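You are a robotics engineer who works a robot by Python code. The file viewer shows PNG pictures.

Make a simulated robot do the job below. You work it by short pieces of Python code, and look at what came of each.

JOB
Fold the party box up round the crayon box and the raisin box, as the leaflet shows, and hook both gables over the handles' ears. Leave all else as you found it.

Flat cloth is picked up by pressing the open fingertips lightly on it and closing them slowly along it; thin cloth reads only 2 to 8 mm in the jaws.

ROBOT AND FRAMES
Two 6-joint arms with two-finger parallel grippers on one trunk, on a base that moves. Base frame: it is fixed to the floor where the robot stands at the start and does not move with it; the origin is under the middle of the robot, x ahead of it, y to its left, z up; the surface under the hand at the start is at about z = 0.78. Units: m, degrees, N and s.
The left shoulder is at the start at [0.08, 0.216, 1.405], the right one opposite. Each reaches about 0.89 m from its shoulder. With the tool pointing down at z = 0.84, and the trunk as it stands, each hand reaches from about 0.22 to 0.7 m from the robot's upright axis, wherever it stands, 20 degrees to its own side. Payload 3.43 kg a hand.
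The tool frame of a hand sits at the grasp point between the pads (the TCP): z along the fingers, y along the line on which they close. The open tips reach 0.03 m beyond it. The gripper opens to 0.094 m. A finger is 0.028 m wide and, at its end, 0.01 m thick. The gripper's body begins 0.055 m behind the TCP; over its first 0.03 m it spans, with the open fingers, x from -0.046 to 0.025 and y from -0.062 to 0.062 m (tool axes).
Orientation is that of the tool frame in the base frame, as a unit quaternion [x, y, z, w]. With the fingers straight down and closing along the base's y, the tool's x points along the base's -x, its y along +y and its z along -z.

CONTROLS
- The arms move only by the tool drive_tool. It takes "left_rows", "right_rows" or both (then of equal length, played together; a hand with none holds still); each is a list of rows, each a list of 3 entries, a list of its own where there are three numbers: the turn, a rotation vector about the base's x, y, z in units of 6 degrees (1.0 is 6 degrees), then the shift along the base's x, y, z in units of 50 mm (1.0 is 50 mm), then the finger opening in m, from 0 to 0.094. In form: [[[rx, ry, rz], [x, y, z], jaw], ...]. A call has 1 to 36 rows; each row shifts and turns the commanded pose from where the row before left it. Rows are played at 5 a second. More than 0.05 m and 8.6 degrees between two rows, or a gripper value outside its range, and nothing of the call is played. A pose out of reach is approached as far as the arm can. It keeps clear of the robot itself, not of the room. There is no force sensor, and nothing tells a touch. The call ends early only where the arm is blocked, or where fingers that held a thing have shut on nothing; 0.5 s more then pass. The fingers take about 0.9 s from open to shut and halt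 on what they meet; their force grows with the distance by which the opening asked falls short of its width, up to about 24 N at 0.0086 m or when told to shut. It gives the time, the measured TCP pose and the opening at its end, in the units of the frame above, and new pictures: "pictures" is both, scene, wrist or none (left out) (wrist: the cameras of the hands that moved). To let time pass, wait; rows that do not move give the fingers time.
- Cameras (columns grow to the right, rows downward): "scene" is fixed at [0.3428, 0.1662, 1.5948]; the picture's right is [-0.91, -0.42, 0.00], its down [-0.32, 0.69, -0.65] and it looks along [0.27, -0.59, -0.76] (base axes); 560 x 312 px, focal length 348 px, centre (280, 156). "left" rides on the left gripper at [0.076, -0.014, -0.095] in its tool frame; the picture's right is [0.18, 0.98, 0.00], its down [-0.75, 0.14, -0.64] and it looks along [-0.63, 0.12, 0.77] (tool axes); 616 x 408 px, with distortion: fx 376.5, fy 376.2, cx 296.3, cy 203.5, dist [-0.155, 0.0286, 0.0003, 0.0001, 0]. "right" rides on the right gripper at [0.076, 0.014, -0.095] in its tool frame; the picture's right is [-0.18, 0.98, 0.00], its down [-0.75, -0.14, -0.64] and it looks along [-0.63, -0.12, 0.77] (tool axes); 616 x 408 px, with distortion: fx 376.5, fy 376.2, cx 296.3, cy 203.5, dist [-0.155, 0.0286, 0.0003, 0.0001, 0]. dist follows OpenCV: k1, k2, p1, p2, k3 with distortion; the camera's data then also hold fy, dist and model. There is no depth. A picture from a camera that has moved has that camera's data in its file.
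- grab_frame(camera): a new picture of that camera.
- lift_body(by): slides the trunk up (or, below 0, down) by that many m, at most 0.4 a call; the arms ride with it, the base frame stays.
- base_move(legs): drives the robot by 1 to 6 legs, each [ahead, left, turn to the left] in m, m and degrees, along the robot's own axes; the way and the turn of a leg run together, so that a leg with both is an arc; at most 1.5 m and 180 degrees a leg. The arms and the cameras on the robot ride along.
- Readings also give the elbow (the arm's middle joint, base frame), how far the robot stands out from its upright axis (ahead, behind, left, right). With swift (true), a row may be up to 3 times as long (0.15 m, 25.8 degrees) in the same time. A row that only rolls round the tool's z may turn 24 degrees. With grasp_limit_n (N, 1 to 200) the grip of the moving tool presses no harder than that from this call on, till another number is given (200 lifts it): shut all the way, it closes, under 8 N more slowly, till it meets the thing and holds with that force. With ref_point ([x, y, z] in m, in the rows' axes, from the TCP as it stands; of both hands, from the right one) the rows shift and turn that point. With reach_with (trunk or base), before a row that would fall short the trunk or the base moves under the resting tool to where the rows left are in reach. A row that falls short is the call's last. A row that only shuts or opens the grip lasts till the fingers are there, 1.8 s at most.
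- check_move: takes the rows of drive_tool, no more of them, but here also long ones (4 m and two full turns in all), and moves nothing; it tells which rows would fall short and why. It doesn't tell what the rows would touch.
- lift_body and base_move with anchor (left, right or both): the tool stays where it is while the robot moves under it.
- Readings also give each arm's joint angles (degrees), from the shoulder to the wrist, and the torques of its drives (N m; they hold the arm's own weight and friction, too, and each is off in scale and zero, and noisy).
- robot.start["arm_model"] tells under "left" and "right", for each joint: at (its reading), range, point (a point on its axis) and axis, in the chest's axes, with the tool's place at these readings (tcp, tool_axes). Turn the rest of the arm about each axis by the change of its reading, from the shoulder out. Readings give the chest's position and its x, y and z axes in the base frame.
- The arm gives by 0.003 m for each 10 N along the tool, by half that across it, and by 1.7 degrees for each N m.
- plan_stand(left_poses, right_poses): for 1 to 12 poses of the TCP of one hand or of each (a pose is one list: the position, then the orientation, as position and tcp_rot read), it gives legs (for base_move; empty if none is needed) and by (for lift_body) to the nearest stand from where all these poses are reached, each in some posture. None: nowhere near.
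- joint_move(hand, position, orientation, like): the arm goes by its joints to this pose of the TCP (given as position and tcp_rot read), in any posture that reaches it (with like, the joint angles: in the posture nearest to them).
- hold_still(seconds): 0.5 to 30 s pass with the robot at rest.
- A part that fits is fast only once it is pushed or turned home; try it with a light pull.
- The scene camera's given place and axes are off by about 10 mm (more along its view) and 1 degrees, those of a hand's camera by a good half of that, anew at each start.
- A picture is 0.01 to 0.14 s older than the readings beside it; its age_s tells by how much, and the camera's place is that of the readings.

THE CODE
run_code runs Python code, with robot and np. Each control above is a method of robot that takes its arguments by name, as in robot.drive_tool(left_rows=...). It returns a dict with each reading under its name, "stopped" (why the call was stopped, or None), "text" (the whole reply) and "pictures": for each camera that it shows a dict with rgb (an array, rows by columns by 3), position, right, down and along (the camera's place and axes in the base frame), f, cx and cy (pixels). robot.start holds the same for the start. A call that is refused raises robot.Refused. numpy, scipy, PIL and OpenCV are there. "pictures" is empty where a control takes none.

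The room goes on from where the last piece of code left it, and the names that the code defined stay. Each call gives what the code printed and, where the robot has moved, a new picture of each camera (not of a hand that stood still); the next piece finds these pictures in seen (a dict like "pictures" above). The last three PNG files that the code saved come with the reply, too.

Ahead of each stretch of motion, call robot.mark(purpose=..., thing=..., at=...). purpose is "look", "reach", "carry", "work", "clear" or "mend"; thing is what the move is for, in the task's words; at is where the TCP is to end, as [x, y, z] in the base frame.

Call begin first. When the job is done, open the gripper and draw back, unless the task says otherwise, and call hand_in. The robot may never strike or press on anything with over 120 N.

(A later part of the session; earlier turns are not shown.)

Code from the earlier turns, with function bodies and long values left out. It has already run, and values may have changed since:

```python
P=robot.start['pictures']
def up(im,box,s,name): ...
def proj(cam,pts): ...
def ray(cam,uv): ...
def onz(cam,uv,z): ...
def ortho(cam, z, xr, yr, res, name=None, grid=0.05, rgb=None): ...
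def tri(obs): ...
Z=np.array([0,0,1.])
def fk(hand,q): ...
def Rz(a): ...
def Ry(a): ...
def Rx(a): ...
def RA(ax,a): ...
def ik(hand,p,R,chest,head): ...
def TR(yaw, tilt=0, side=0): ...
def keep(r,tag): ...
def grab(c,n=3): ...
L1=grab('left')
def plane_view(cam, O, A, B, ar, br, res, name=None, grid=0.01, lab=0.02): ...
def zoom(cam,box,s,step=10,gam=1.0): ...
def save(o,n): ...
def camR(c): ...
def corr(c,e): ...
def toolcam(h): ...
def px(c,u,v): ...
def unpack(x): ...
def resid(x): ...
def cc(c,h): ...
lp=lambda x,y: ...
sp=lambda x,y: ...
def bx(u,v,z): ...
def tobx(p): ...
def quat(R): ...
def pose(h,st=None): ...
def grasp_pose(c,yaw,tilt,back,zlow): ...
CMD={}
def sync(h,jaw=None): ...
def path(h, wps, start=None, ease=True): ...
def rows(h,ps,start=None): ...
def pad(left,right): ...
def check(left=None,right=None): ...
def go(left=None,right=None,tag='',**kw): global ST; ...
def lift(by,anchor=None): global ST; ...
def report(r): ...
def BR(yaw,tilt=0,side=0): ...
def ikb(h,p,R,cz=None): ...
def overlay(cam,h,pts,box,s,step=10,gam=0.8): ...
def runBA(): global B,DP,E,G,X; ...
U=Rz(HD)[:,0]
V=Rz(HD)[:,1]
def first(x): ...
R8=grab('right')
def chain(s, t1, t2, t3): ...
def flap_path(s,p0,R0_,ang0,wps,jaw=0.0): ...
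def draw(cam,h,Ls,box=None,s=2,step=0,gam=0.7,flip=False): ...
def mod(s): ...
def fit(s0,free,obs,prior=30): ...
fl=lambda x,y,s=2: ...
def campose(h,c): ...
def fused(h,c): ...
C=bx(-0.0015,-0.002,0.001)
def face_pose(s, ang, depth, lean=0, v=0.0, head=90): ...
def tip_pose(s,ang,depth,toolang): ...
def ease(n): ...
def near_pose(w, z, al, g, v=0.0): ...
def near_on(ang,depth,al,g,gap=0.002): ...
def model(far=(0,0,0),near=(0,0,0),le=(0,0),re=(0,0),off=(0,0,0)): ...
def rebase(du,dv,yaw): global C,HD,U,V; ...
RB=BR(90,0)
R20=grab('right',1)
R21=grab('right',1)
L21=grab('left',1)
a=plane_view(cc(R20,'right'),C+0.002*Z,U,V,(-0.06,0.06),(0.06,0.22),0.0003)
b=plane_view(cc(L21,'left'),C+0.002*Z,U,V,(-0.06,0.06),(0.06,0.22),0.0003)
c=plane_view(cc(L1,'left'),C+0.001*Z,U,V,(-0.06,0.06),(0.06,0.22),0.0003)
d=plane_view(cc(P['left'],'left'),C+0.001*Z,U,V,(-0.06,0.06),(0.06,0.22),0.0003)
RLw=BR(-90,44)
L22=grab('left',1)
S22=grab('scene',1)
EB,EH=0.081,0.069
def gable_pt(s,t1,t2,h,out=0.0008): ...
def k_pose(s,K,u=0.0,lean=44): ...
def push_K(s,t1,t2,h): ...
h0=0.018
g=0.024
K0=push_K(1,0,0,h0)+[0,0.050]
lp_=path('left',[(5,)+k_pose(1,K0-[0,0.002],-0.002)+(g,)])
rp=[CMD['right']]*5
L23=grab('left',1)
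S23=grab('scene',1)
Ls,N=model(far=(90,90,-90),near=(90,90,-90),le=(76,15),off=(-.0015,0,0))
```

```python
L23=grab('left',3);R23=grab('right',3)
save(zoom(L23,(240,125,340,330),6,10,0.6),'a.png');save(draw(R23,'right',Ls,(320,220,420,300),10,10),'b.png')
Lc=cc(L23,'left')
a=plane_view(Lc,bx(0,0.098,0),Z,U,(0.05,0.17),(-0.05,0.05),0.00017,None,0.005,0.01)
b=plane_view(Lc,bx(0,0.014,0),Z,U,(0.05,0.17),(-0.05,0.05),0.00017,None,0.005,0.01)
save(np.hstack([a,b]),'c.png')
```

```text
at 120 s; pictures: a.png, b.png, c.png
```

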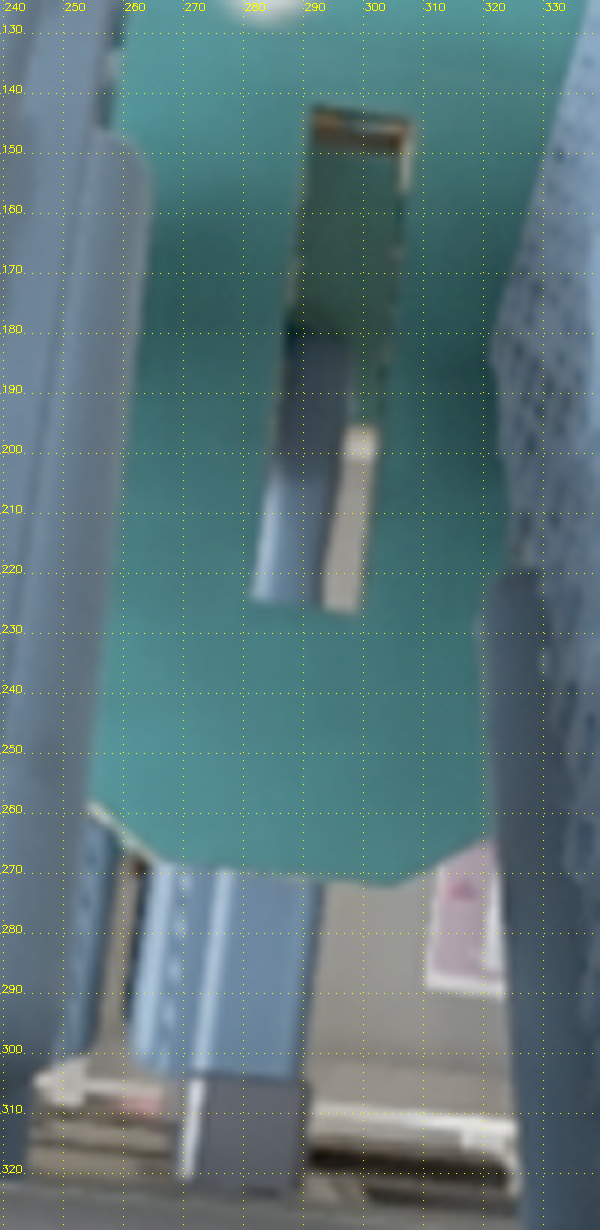

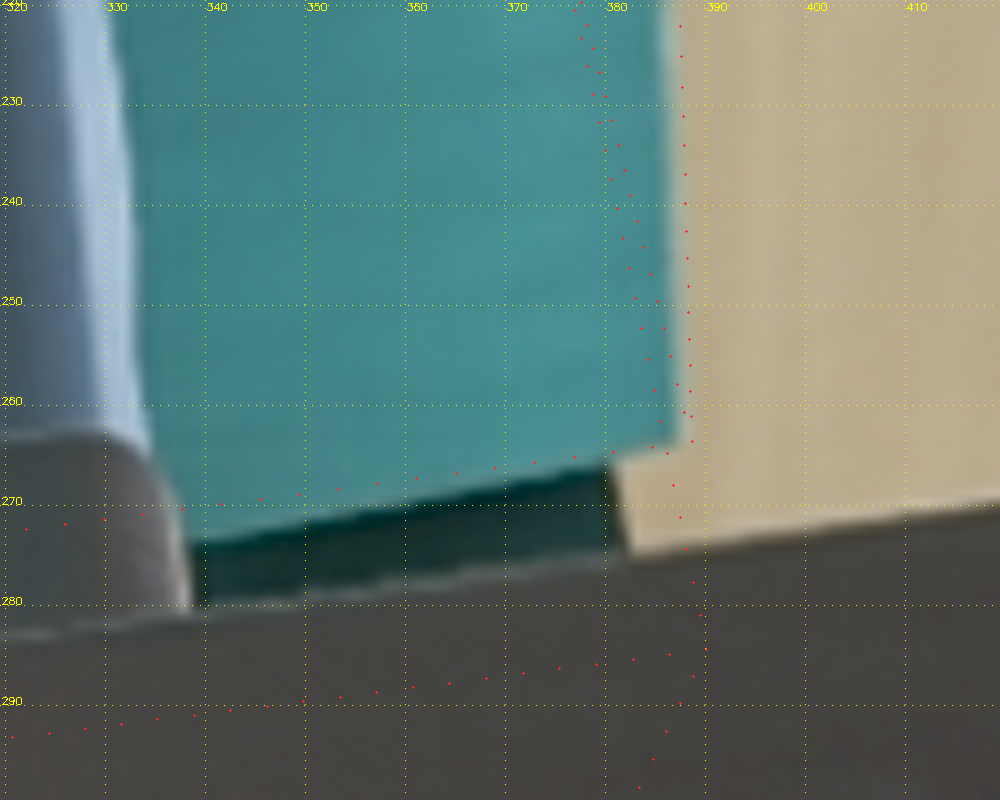

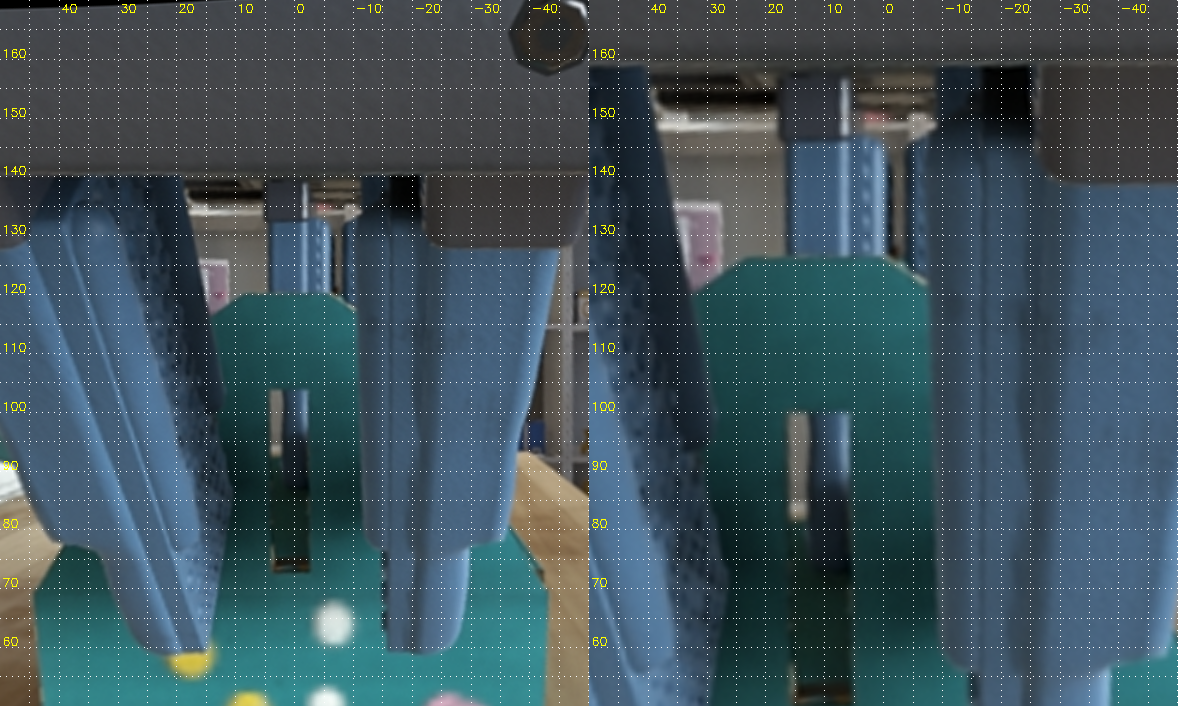

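```python
lp_=path('left',[(2,None,None,g),(4,)+k_pose(1,gable_pt(1,85,15,0.020),0.001)+(g,)])
rp=path('right',[(3,bx(0.0006,0,0.0955),RB,0.0)])
go(left=lp_,right=rp,tag='lend2',pictures='wrist')
L24=grab('left',2);R24=grab('right',1);S24=grab('scene',1)
Lc=cc(L24,'left');Lc['rgb']=(255*(Lc['rgb']/255.)**0.6).astype(np.uint8)
a=plane_view(Lc,bx(0,0.082,0),Z,U,(0.055,0.14),(-0.03,0.03),0.0001,None,0.005,0.01)
b=plane_view(Lc,bx(0,0.082,0),Z,U,(0.055,0.14),(-0.03,0.03),0.0001,None,0)
save(np.hstack([a,b]),'c.png');save(zoom(S24,(250,180,340,260),12,0),'b.png')
```

```text
t 121.6 stopped None chest [0.0233, -0.1178, 1.3986] []
left box [  1.7 114.6 101.9] err [ 0.7 -0.6  0.5] [0.2 0.2 0.2] jaw 0.0243 [7.7, 7.7, 0.0, 86.1, 43.9, -97.4, -91.8] [-0.19, 11.2, -1.07, 7.26, 0.93, 0.21, -0.12]
right box [ 0.6 -1.  98.7] err [ 0.  -1.   3.2] [-0.1 -0.1  0.1] jaw 0.0077 [-29.5, 17.8, 0.0, 82.0, 0.0, -99.7, -61.8] [-0.43, 12.7, -0.3, 5.7, -0.07, 0.01, -0.1]
at 122 s; pictures: scene, right, left, c.png, b.png
```

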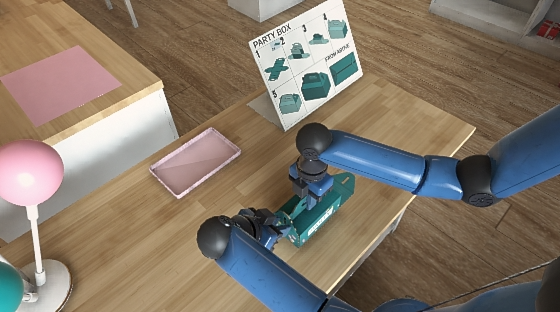

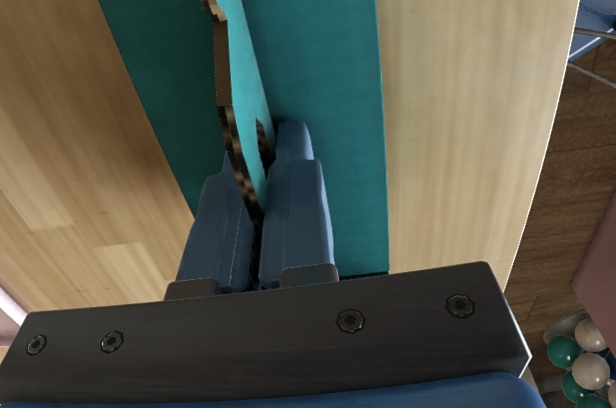

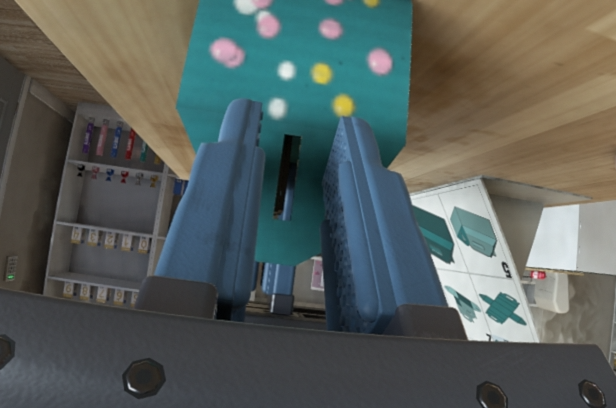

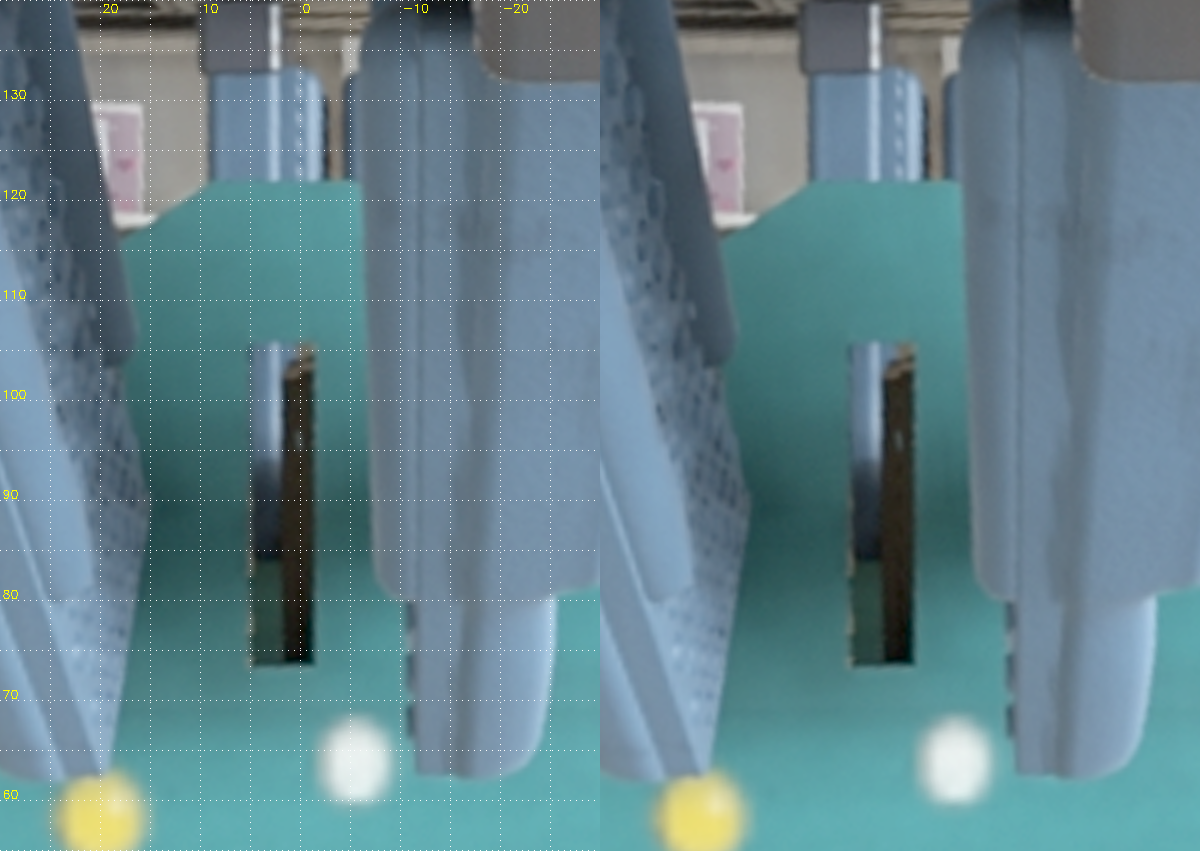

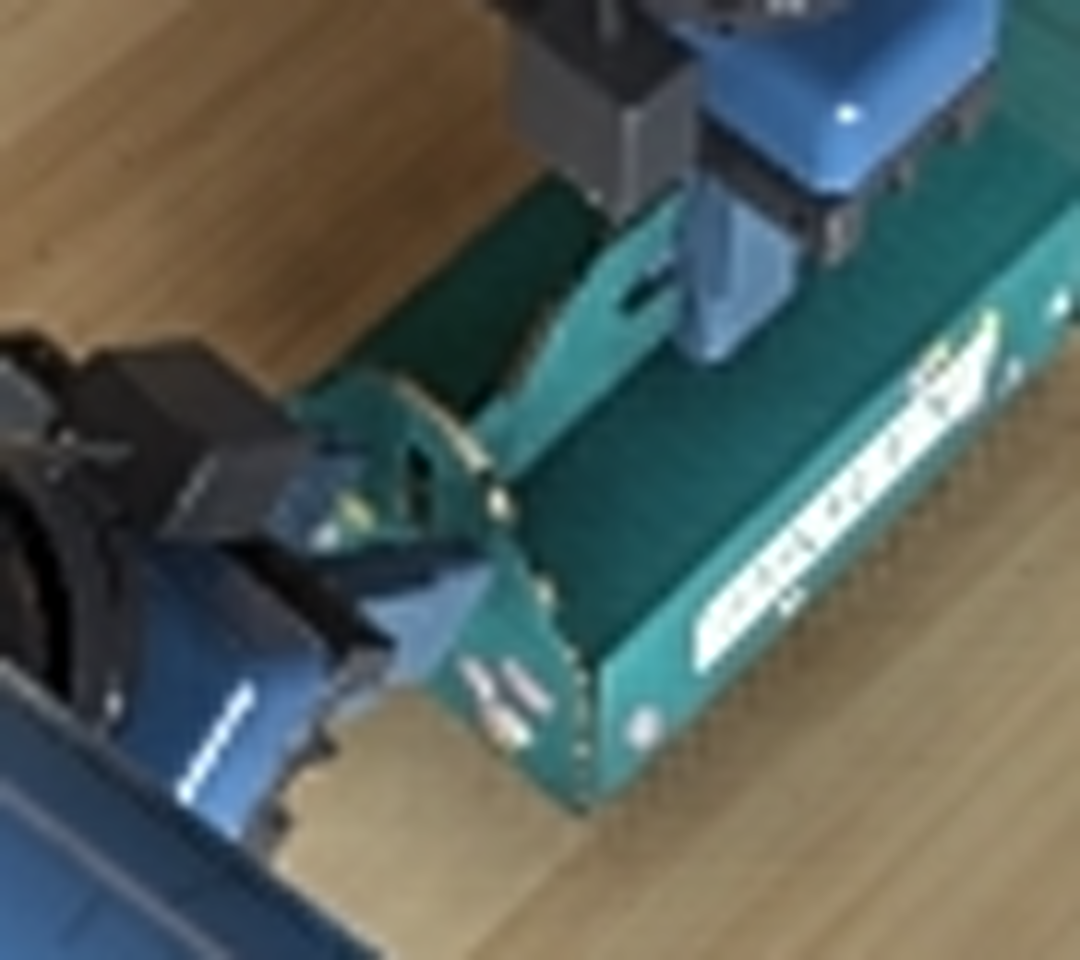

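```python
lp_=path('left',[(2,None,None,g),(4,)+k_pose(1,gable_pt(1,90,20,0.024),0.001)+(g,),(4,)+k_pose(1,gable_pt(1,90,34,0.029),0.001)+(g,)])
rp=path('right',[(2,bx(0.0017,0,0.094),RB,0.0)])
go(left=lp_,right=rp,tag='lend3',pictures='wrist')
def endview(c,h,v,grid=0.005):
    Lc=cc(c,h);Lc['rgb']=(255*(Lc['rgb']/255.)**0.6).astype(np.uint8)
    a=plane_view(Lc,bx(0,v,0),Z,U,(0.055,0.14),(-0.03,0.03),0.0001,None,0.005,0.01)
    b=plane_view(Lc,bx(0,v,0),Z,U,(0.055,0.14),(-0.03,0.03),0.0001,None,0)
    return np.hstack([a,b])
L25=grab('left',2);S25=grab('scene',1)
save(endview(L25,'left',0.07),'c.png');save(zoom(S25,(250,180,340,260),12,0),'b.png')
```

```text
t 123.8 stopped None chest [0.0237, -0.1167, 1.3994] []
left box [  1.7  96.9 106.1] err [ 0.7  0.6 -0.2] [0.2 0.2 0.2] jaw 0.0243 [5.2, 7.3, 0.0, 87.4, 44.0, -96.3, -89.4] [-0.52, 11.04, -0.7, 7.22, 1.08, 0.25, -0.18]
right box [ 2.3 -0.5 96.6] err [ 0.6 -0.5  2.6] [-0.1 -0.1  0.1] jaw 0.0077 [-29.3, 18.0, 0.0, 81.4, 0.1, -99.4, -61.9] [-0.69, 10.87, 0.4, 5.08, 0.22, 0.03, -0.08]
at 124 s; pictures: scene, left, c.png, b.png
```

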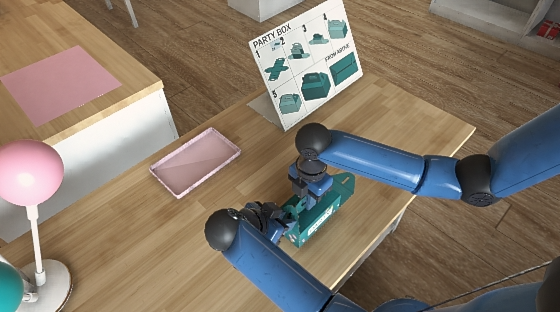

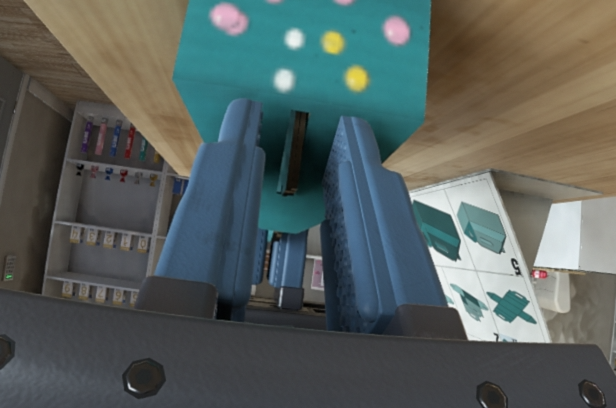

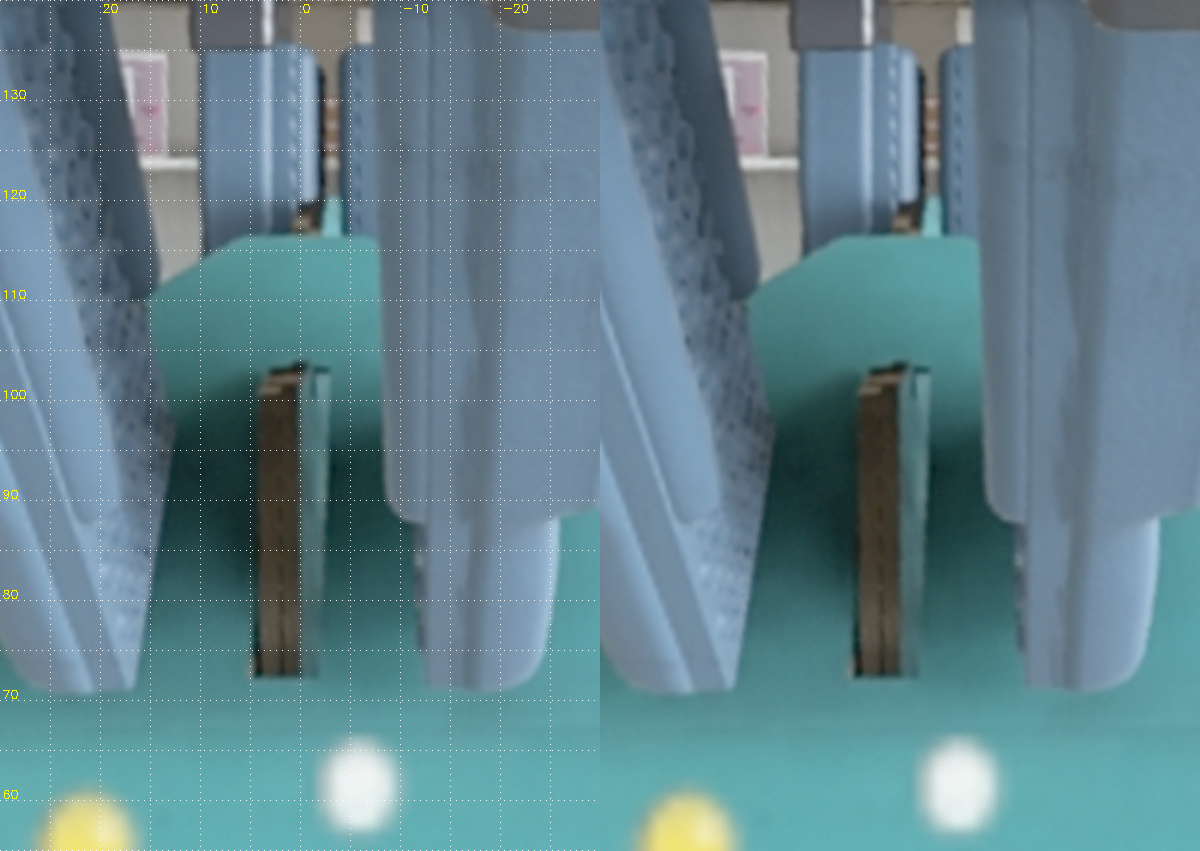

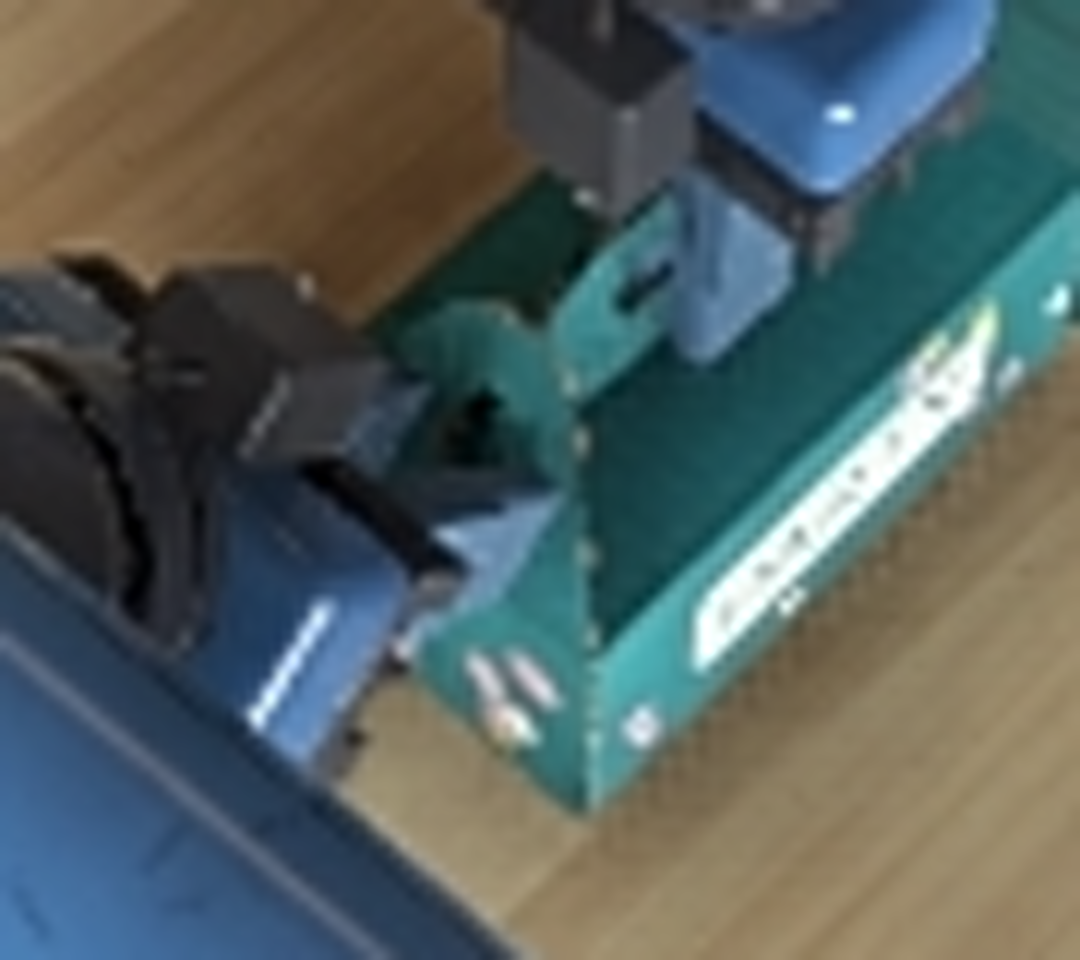

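```python
pL=CMD['left'][0]-0.0028*V-0.001*Z
go(left=path('left',[(2,pL,None,g)]),tag='lend4',pictures='wrist')
L26=grab('left',2);save(endview(L26,'left',0.06),'a.png')
go(right=path('right',[(3,bx(0.0015,0,0.0995),RB,0.0)]),tag='lend5',pictures='wrist')
L27=grab('left',2);S27=grab('scene',1)
save(endview(L27,'left',0.06),'b.png');save(zoom(S27,(250,180,340,260),12,0),'c.png')
```

```text
t 124.5 stopped None chest [0.0236, -0.1166, 1.3995] []
left box [ -0.1  94.6 105.2] err [-1.1  1.  -0.1] [0.2 0.2 0.2] jaw 0.0242 [4.8, 7.3, 0.0, 87.2, 44.0, -95.9, -89.2] [-1.17, 10.1, -0.42, 6.7, 1.05, 0.2, -0.22]
right box [ 2.3 -0.5 96.6] err [ 0.6 -0.5  2.6] [-0.1 -0.1  0.1] jaw 0.0077 [-29.3, 18.0, 0.0, 81.4, 0.1, -99.3, -61.9] [-0.74, 11.09, -0.2, 5.5, 0.13, 0.14, -0.16]
t 125.4 stopped None chest [0.0239, -0.1168, 1.3994] []
left box [ -0.1  94.7 105.7] err [-1.1  1.2  0.4] [0.  0.2 0.1] jaw 0.0242 [4.9, 7.3, 0.0, 87.3, 44.1, -96.0, -89.3] [-1.02, 10.79, -0.94, 5.86, 0.89, 0.36, -0.19]
right box [ 1.9 -0.4 99.5] err [ 0.4 -0.4 -0. ] [-0.1 -0.1 -0. ] jaw 0.0077 [-29.3, 17.9, 0.0, 81.9, 0.0, -99.8, -61.9] [-0.9, 13.89, -0.15, 7.33, 0.35, -0.01, -0.16]
at 125 s; pictures: scene, a.png, b.png, c.png
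```

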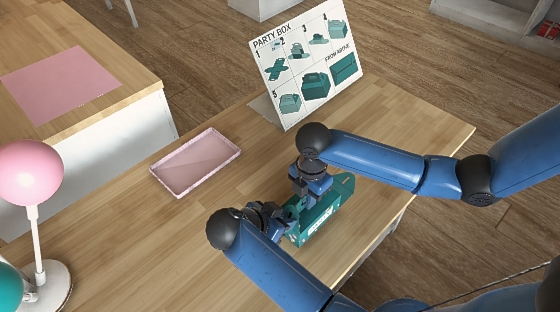

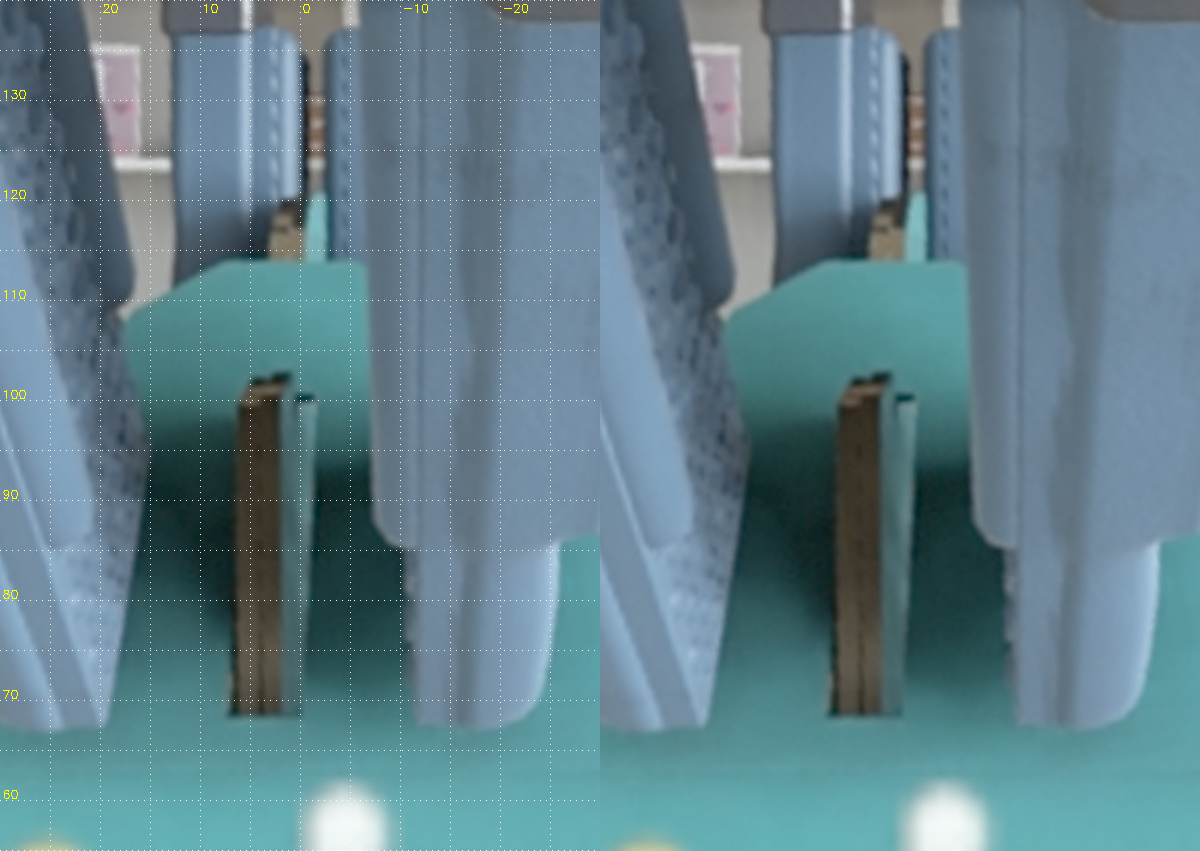

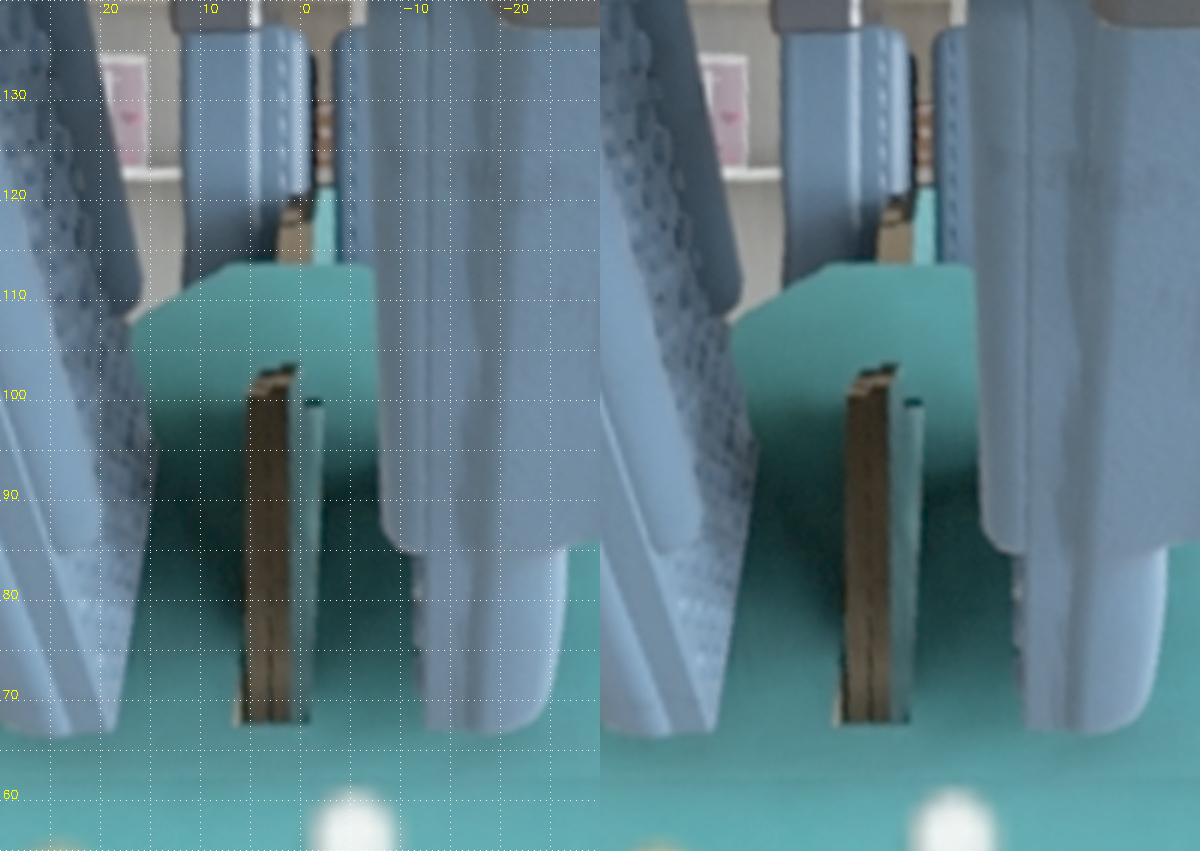

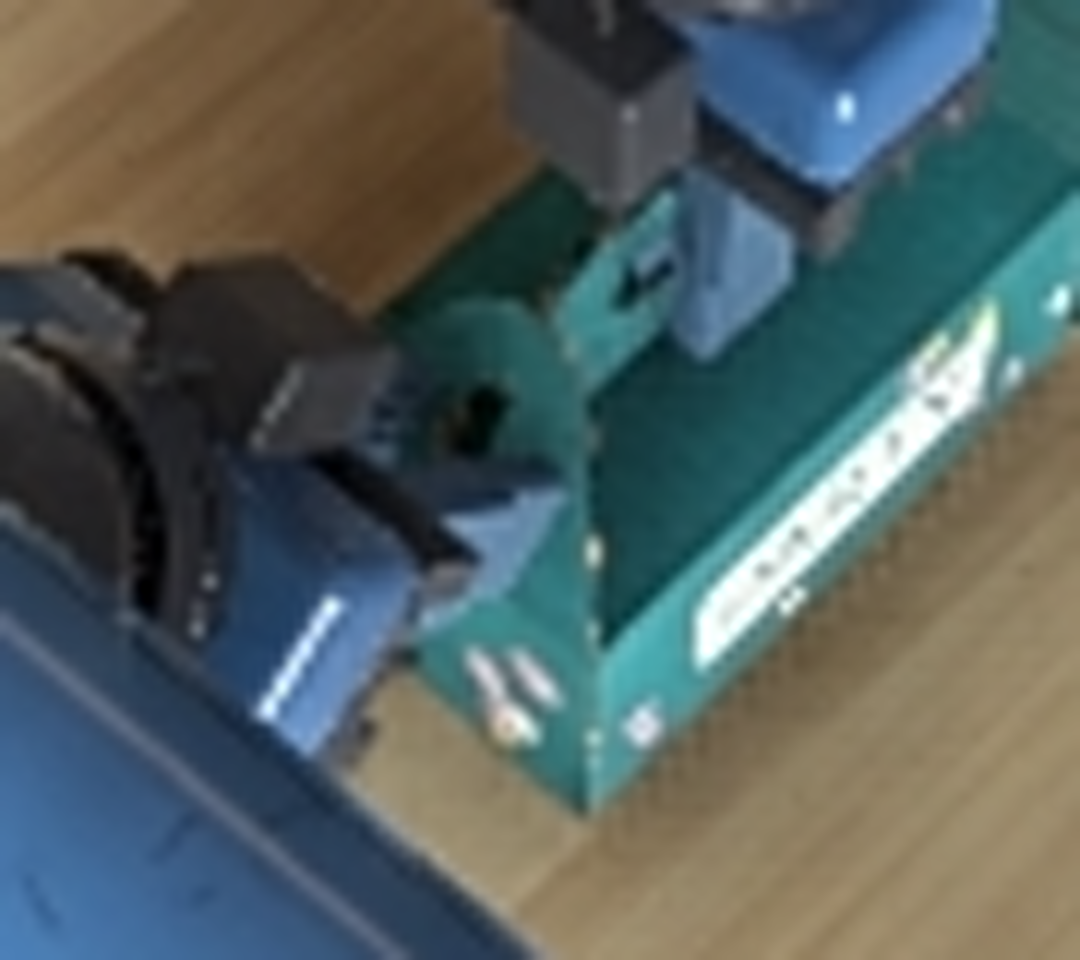

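```python
pE=pL+0.0006*U;RE=CMD['left'][1]
robot.mark(purpose='reach',thing="handles' left ears (to steady the box)",at=pE.tolist())
r=go(left=[(pE,RE,0.02),(pE,RE,0.0)],tag='ear',pictures='wrist',grasp_limit_n=22)
save(endview(r['pictures']['left'],'left',0.06),'a.png')
if 0.001<r['left_opening']<0.008:
    robot.mark(purpose='reach',thing="party box's right end flap",at=bx(0,-0.245,0.037).tolist())
    p0=CMD['right'][0]
    rp=[(p0,RB,0.024)]+path('right',[(3,bx(0.002,-0.02,0.118),BR(90,3),0.024),(7,bx(0.002,-0.16,0.105),BR(90,26),0.024),(7,bx(0.002,-0.245,0.037),BR(90,44),0.024)],start=(p0,RB,0.024))
    check(right=rp)
    go(right=rp,tag='toright',pictures='wrist')
    R28=grab('right',1);S28=grab('scene',1)
    Ls,N=model(far=(90,91,-91),near=(90,91,-91),le=(90,34),off=(.002,0,0))
    save(draw(R28,'right',Ls,flip=True),'b.png');save(zoom(S28,(230,140,400,290),7,0),'c.png')
```

```text
t 126.3 stopped None chest [0.0237, -0.1169, 1.3994] []
left box [  2.1  93.4 106. ] err [ 0.5 -0.2  0.7] [-0.2  0.3 -0. ] jaw 0.0036 [5.0, 7.5, 0.0, 87.0, 44.3, -95.9, -89.4] [-1.28, 10.27, -0.81, 6.35, 0.93, 0.39, -0.16]
right box [ 1.  -2.9 99.4] err [-0.5 -2.9 -0.1] [-0.1 -0.1 -0. ] jaw 0.0077 [-29.3, 17.9, 0.0, 82.0, 0.0, -99.9, -62.0] [-2.14, 14.22, 0.42, 7.29, 0.57, 0.25, -0.1]
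right_rows 18 max deg 3.9 mm 24
every row is in reach
t 130.7 stopped None chest [0.0239, -0.1169, 1.3994] []
left box [  1.5  94.7 106.1] err [-0.1  1.1  0.8] [-0.2  0.2  0. ] jaw 0.0036 [4.9, 7.4, 0.0, 87.2, 44.3, -95.8, -89.3] [-0.57, 10.13, -0.89, 5.98, 0.47, 0.04, -0.16]
right box [   3.5 -245.5   35.6] err [ 1.5 -0.5 -1.4] [ 0.2 -0.2  0.5] jaw 0.0236 [20.9, 17.2, 0.0, 60.9, 40.4, -96.5, -114.6] [-0.36, 12.44, -0.65, 6.47, 0.58, -0.41, -0.15]
at 131 s; pictures: scene, right, left, a.png, b.png, c.png
```

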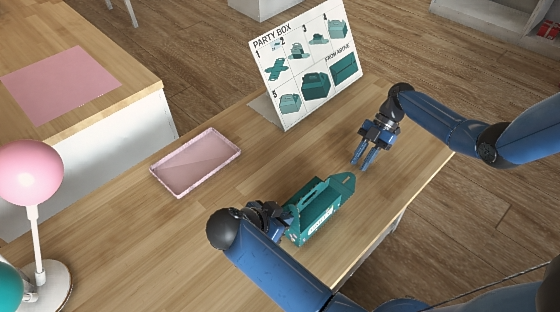

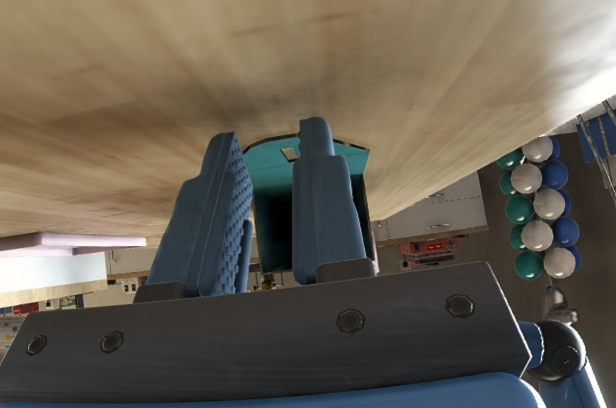

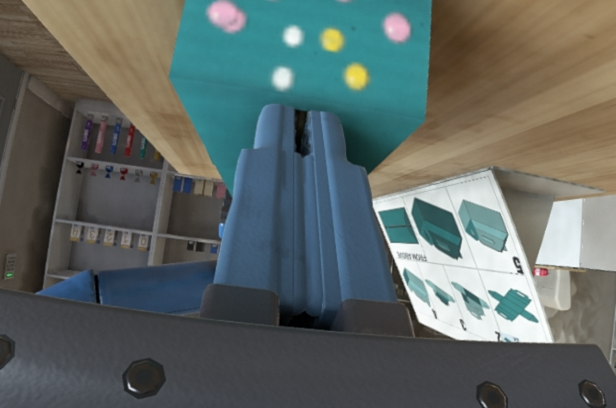

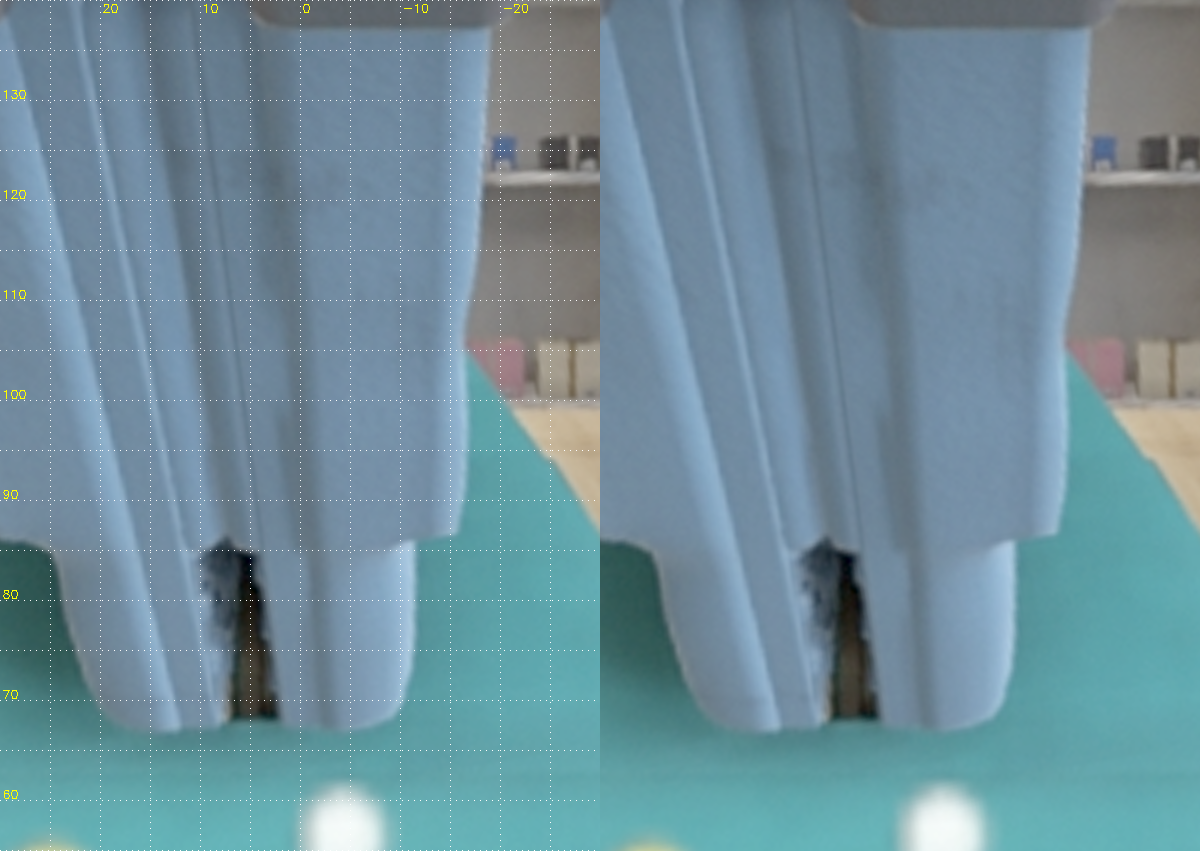

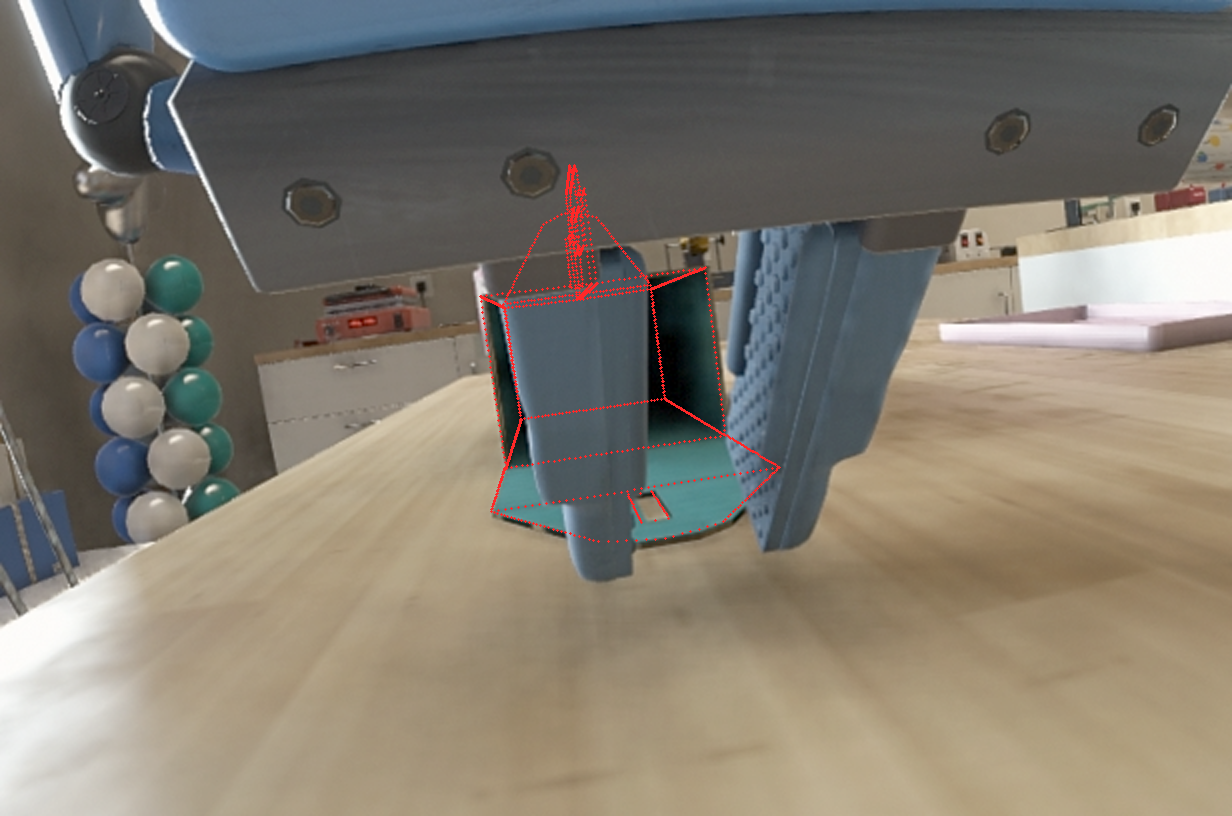

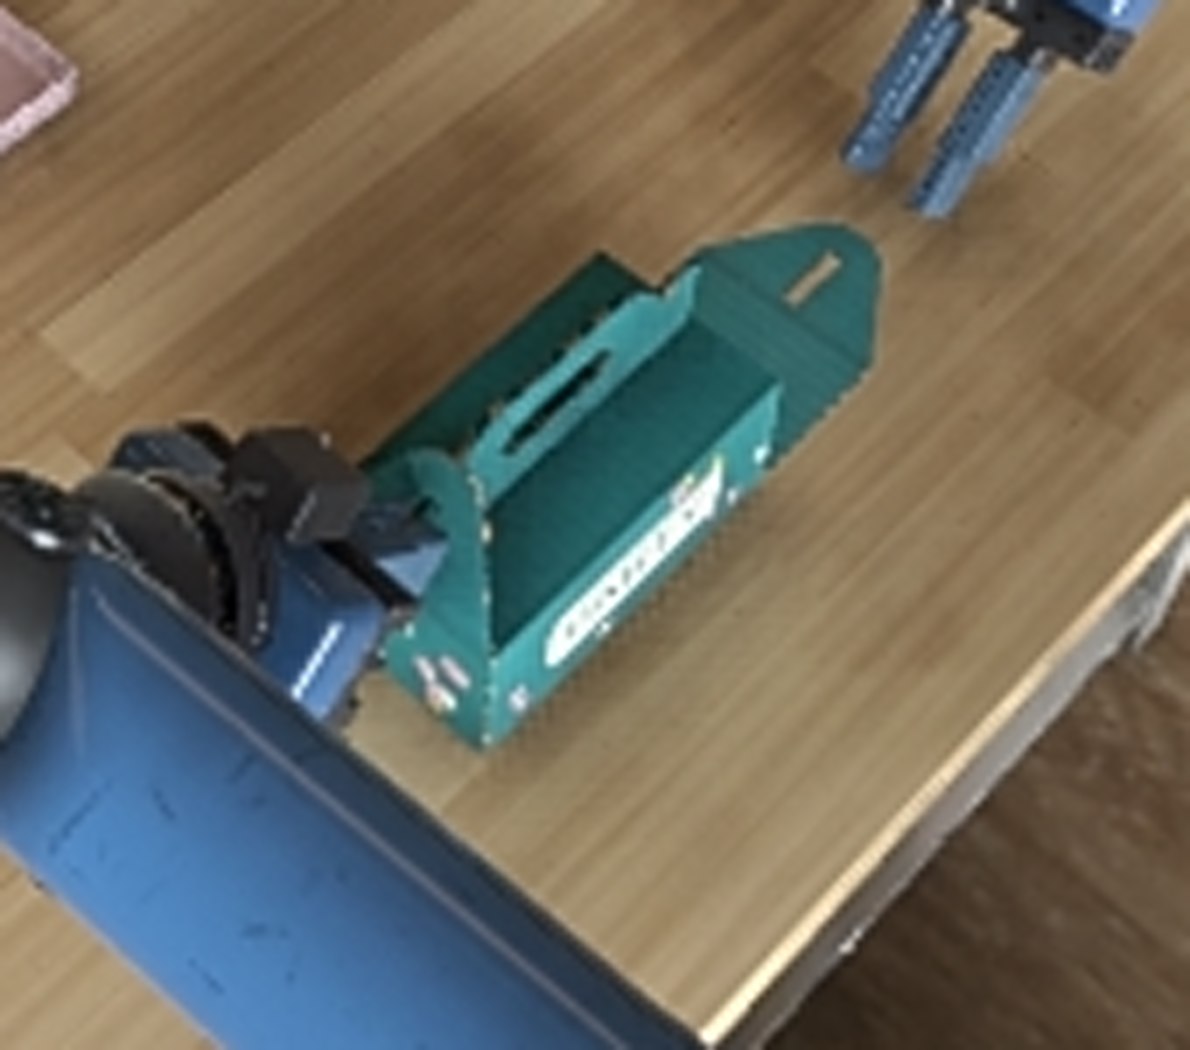

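```python
piv=bx(0,0.081,0)
def tipL(a,dz=-0.001):
    Q=RA(U,-a);return piv+Q@(pE-piv)+dz*Z,Q@RE,0.0
robot.mark(purpose='work',thing="party box (tip it to get under the right end flap)",at=tipL(9.5)[0].tolist())
go(left=[tipL(9.5*e) for e in ease(6)],tag='tip',pictures='wrist')
R29=grab('right',1);S29=grab('scene',1)
save(draw(R29,'right',[],flip=True),'b.png');save(zoom(S29,(230,140,400,290),7,0),'c.png')
plane_view(cc(R29,'right'),bx(0,-0.199,0),Z,-U,(0.0,0.08),(-0.04,0.04),0.00015,'a.png')
```

```text
t 132.3 stopped None chest [0.0233, -0.1171, 1.3994] []
left box [  2.  110.4 102.1] err [ 0.4 -0.4  1.3] [-0.4 -0.  -0.2] jaw 0.0036 [10.5, 8.6, 0.0, 80.0, 53.4, -96.7, -96.8] [0.67, 9.81, -0.61, 4.79, -0.15, 0.18, -0.23]
right box [   3.1 -245.6   35.8] err [ 1.1 -0.6 -1.2] [ 0.2 -0.1  0.7] jaw 0.0236 [20.8, 17.1, 0.0, 61.1, 40.3, -96.5, -114.5] [-0.23, 12.97, -0.45, 6.16, 0.75, -0.36, -0.09]
at 132 s; pictures: scene, left, b.png, c.png, a.png
```

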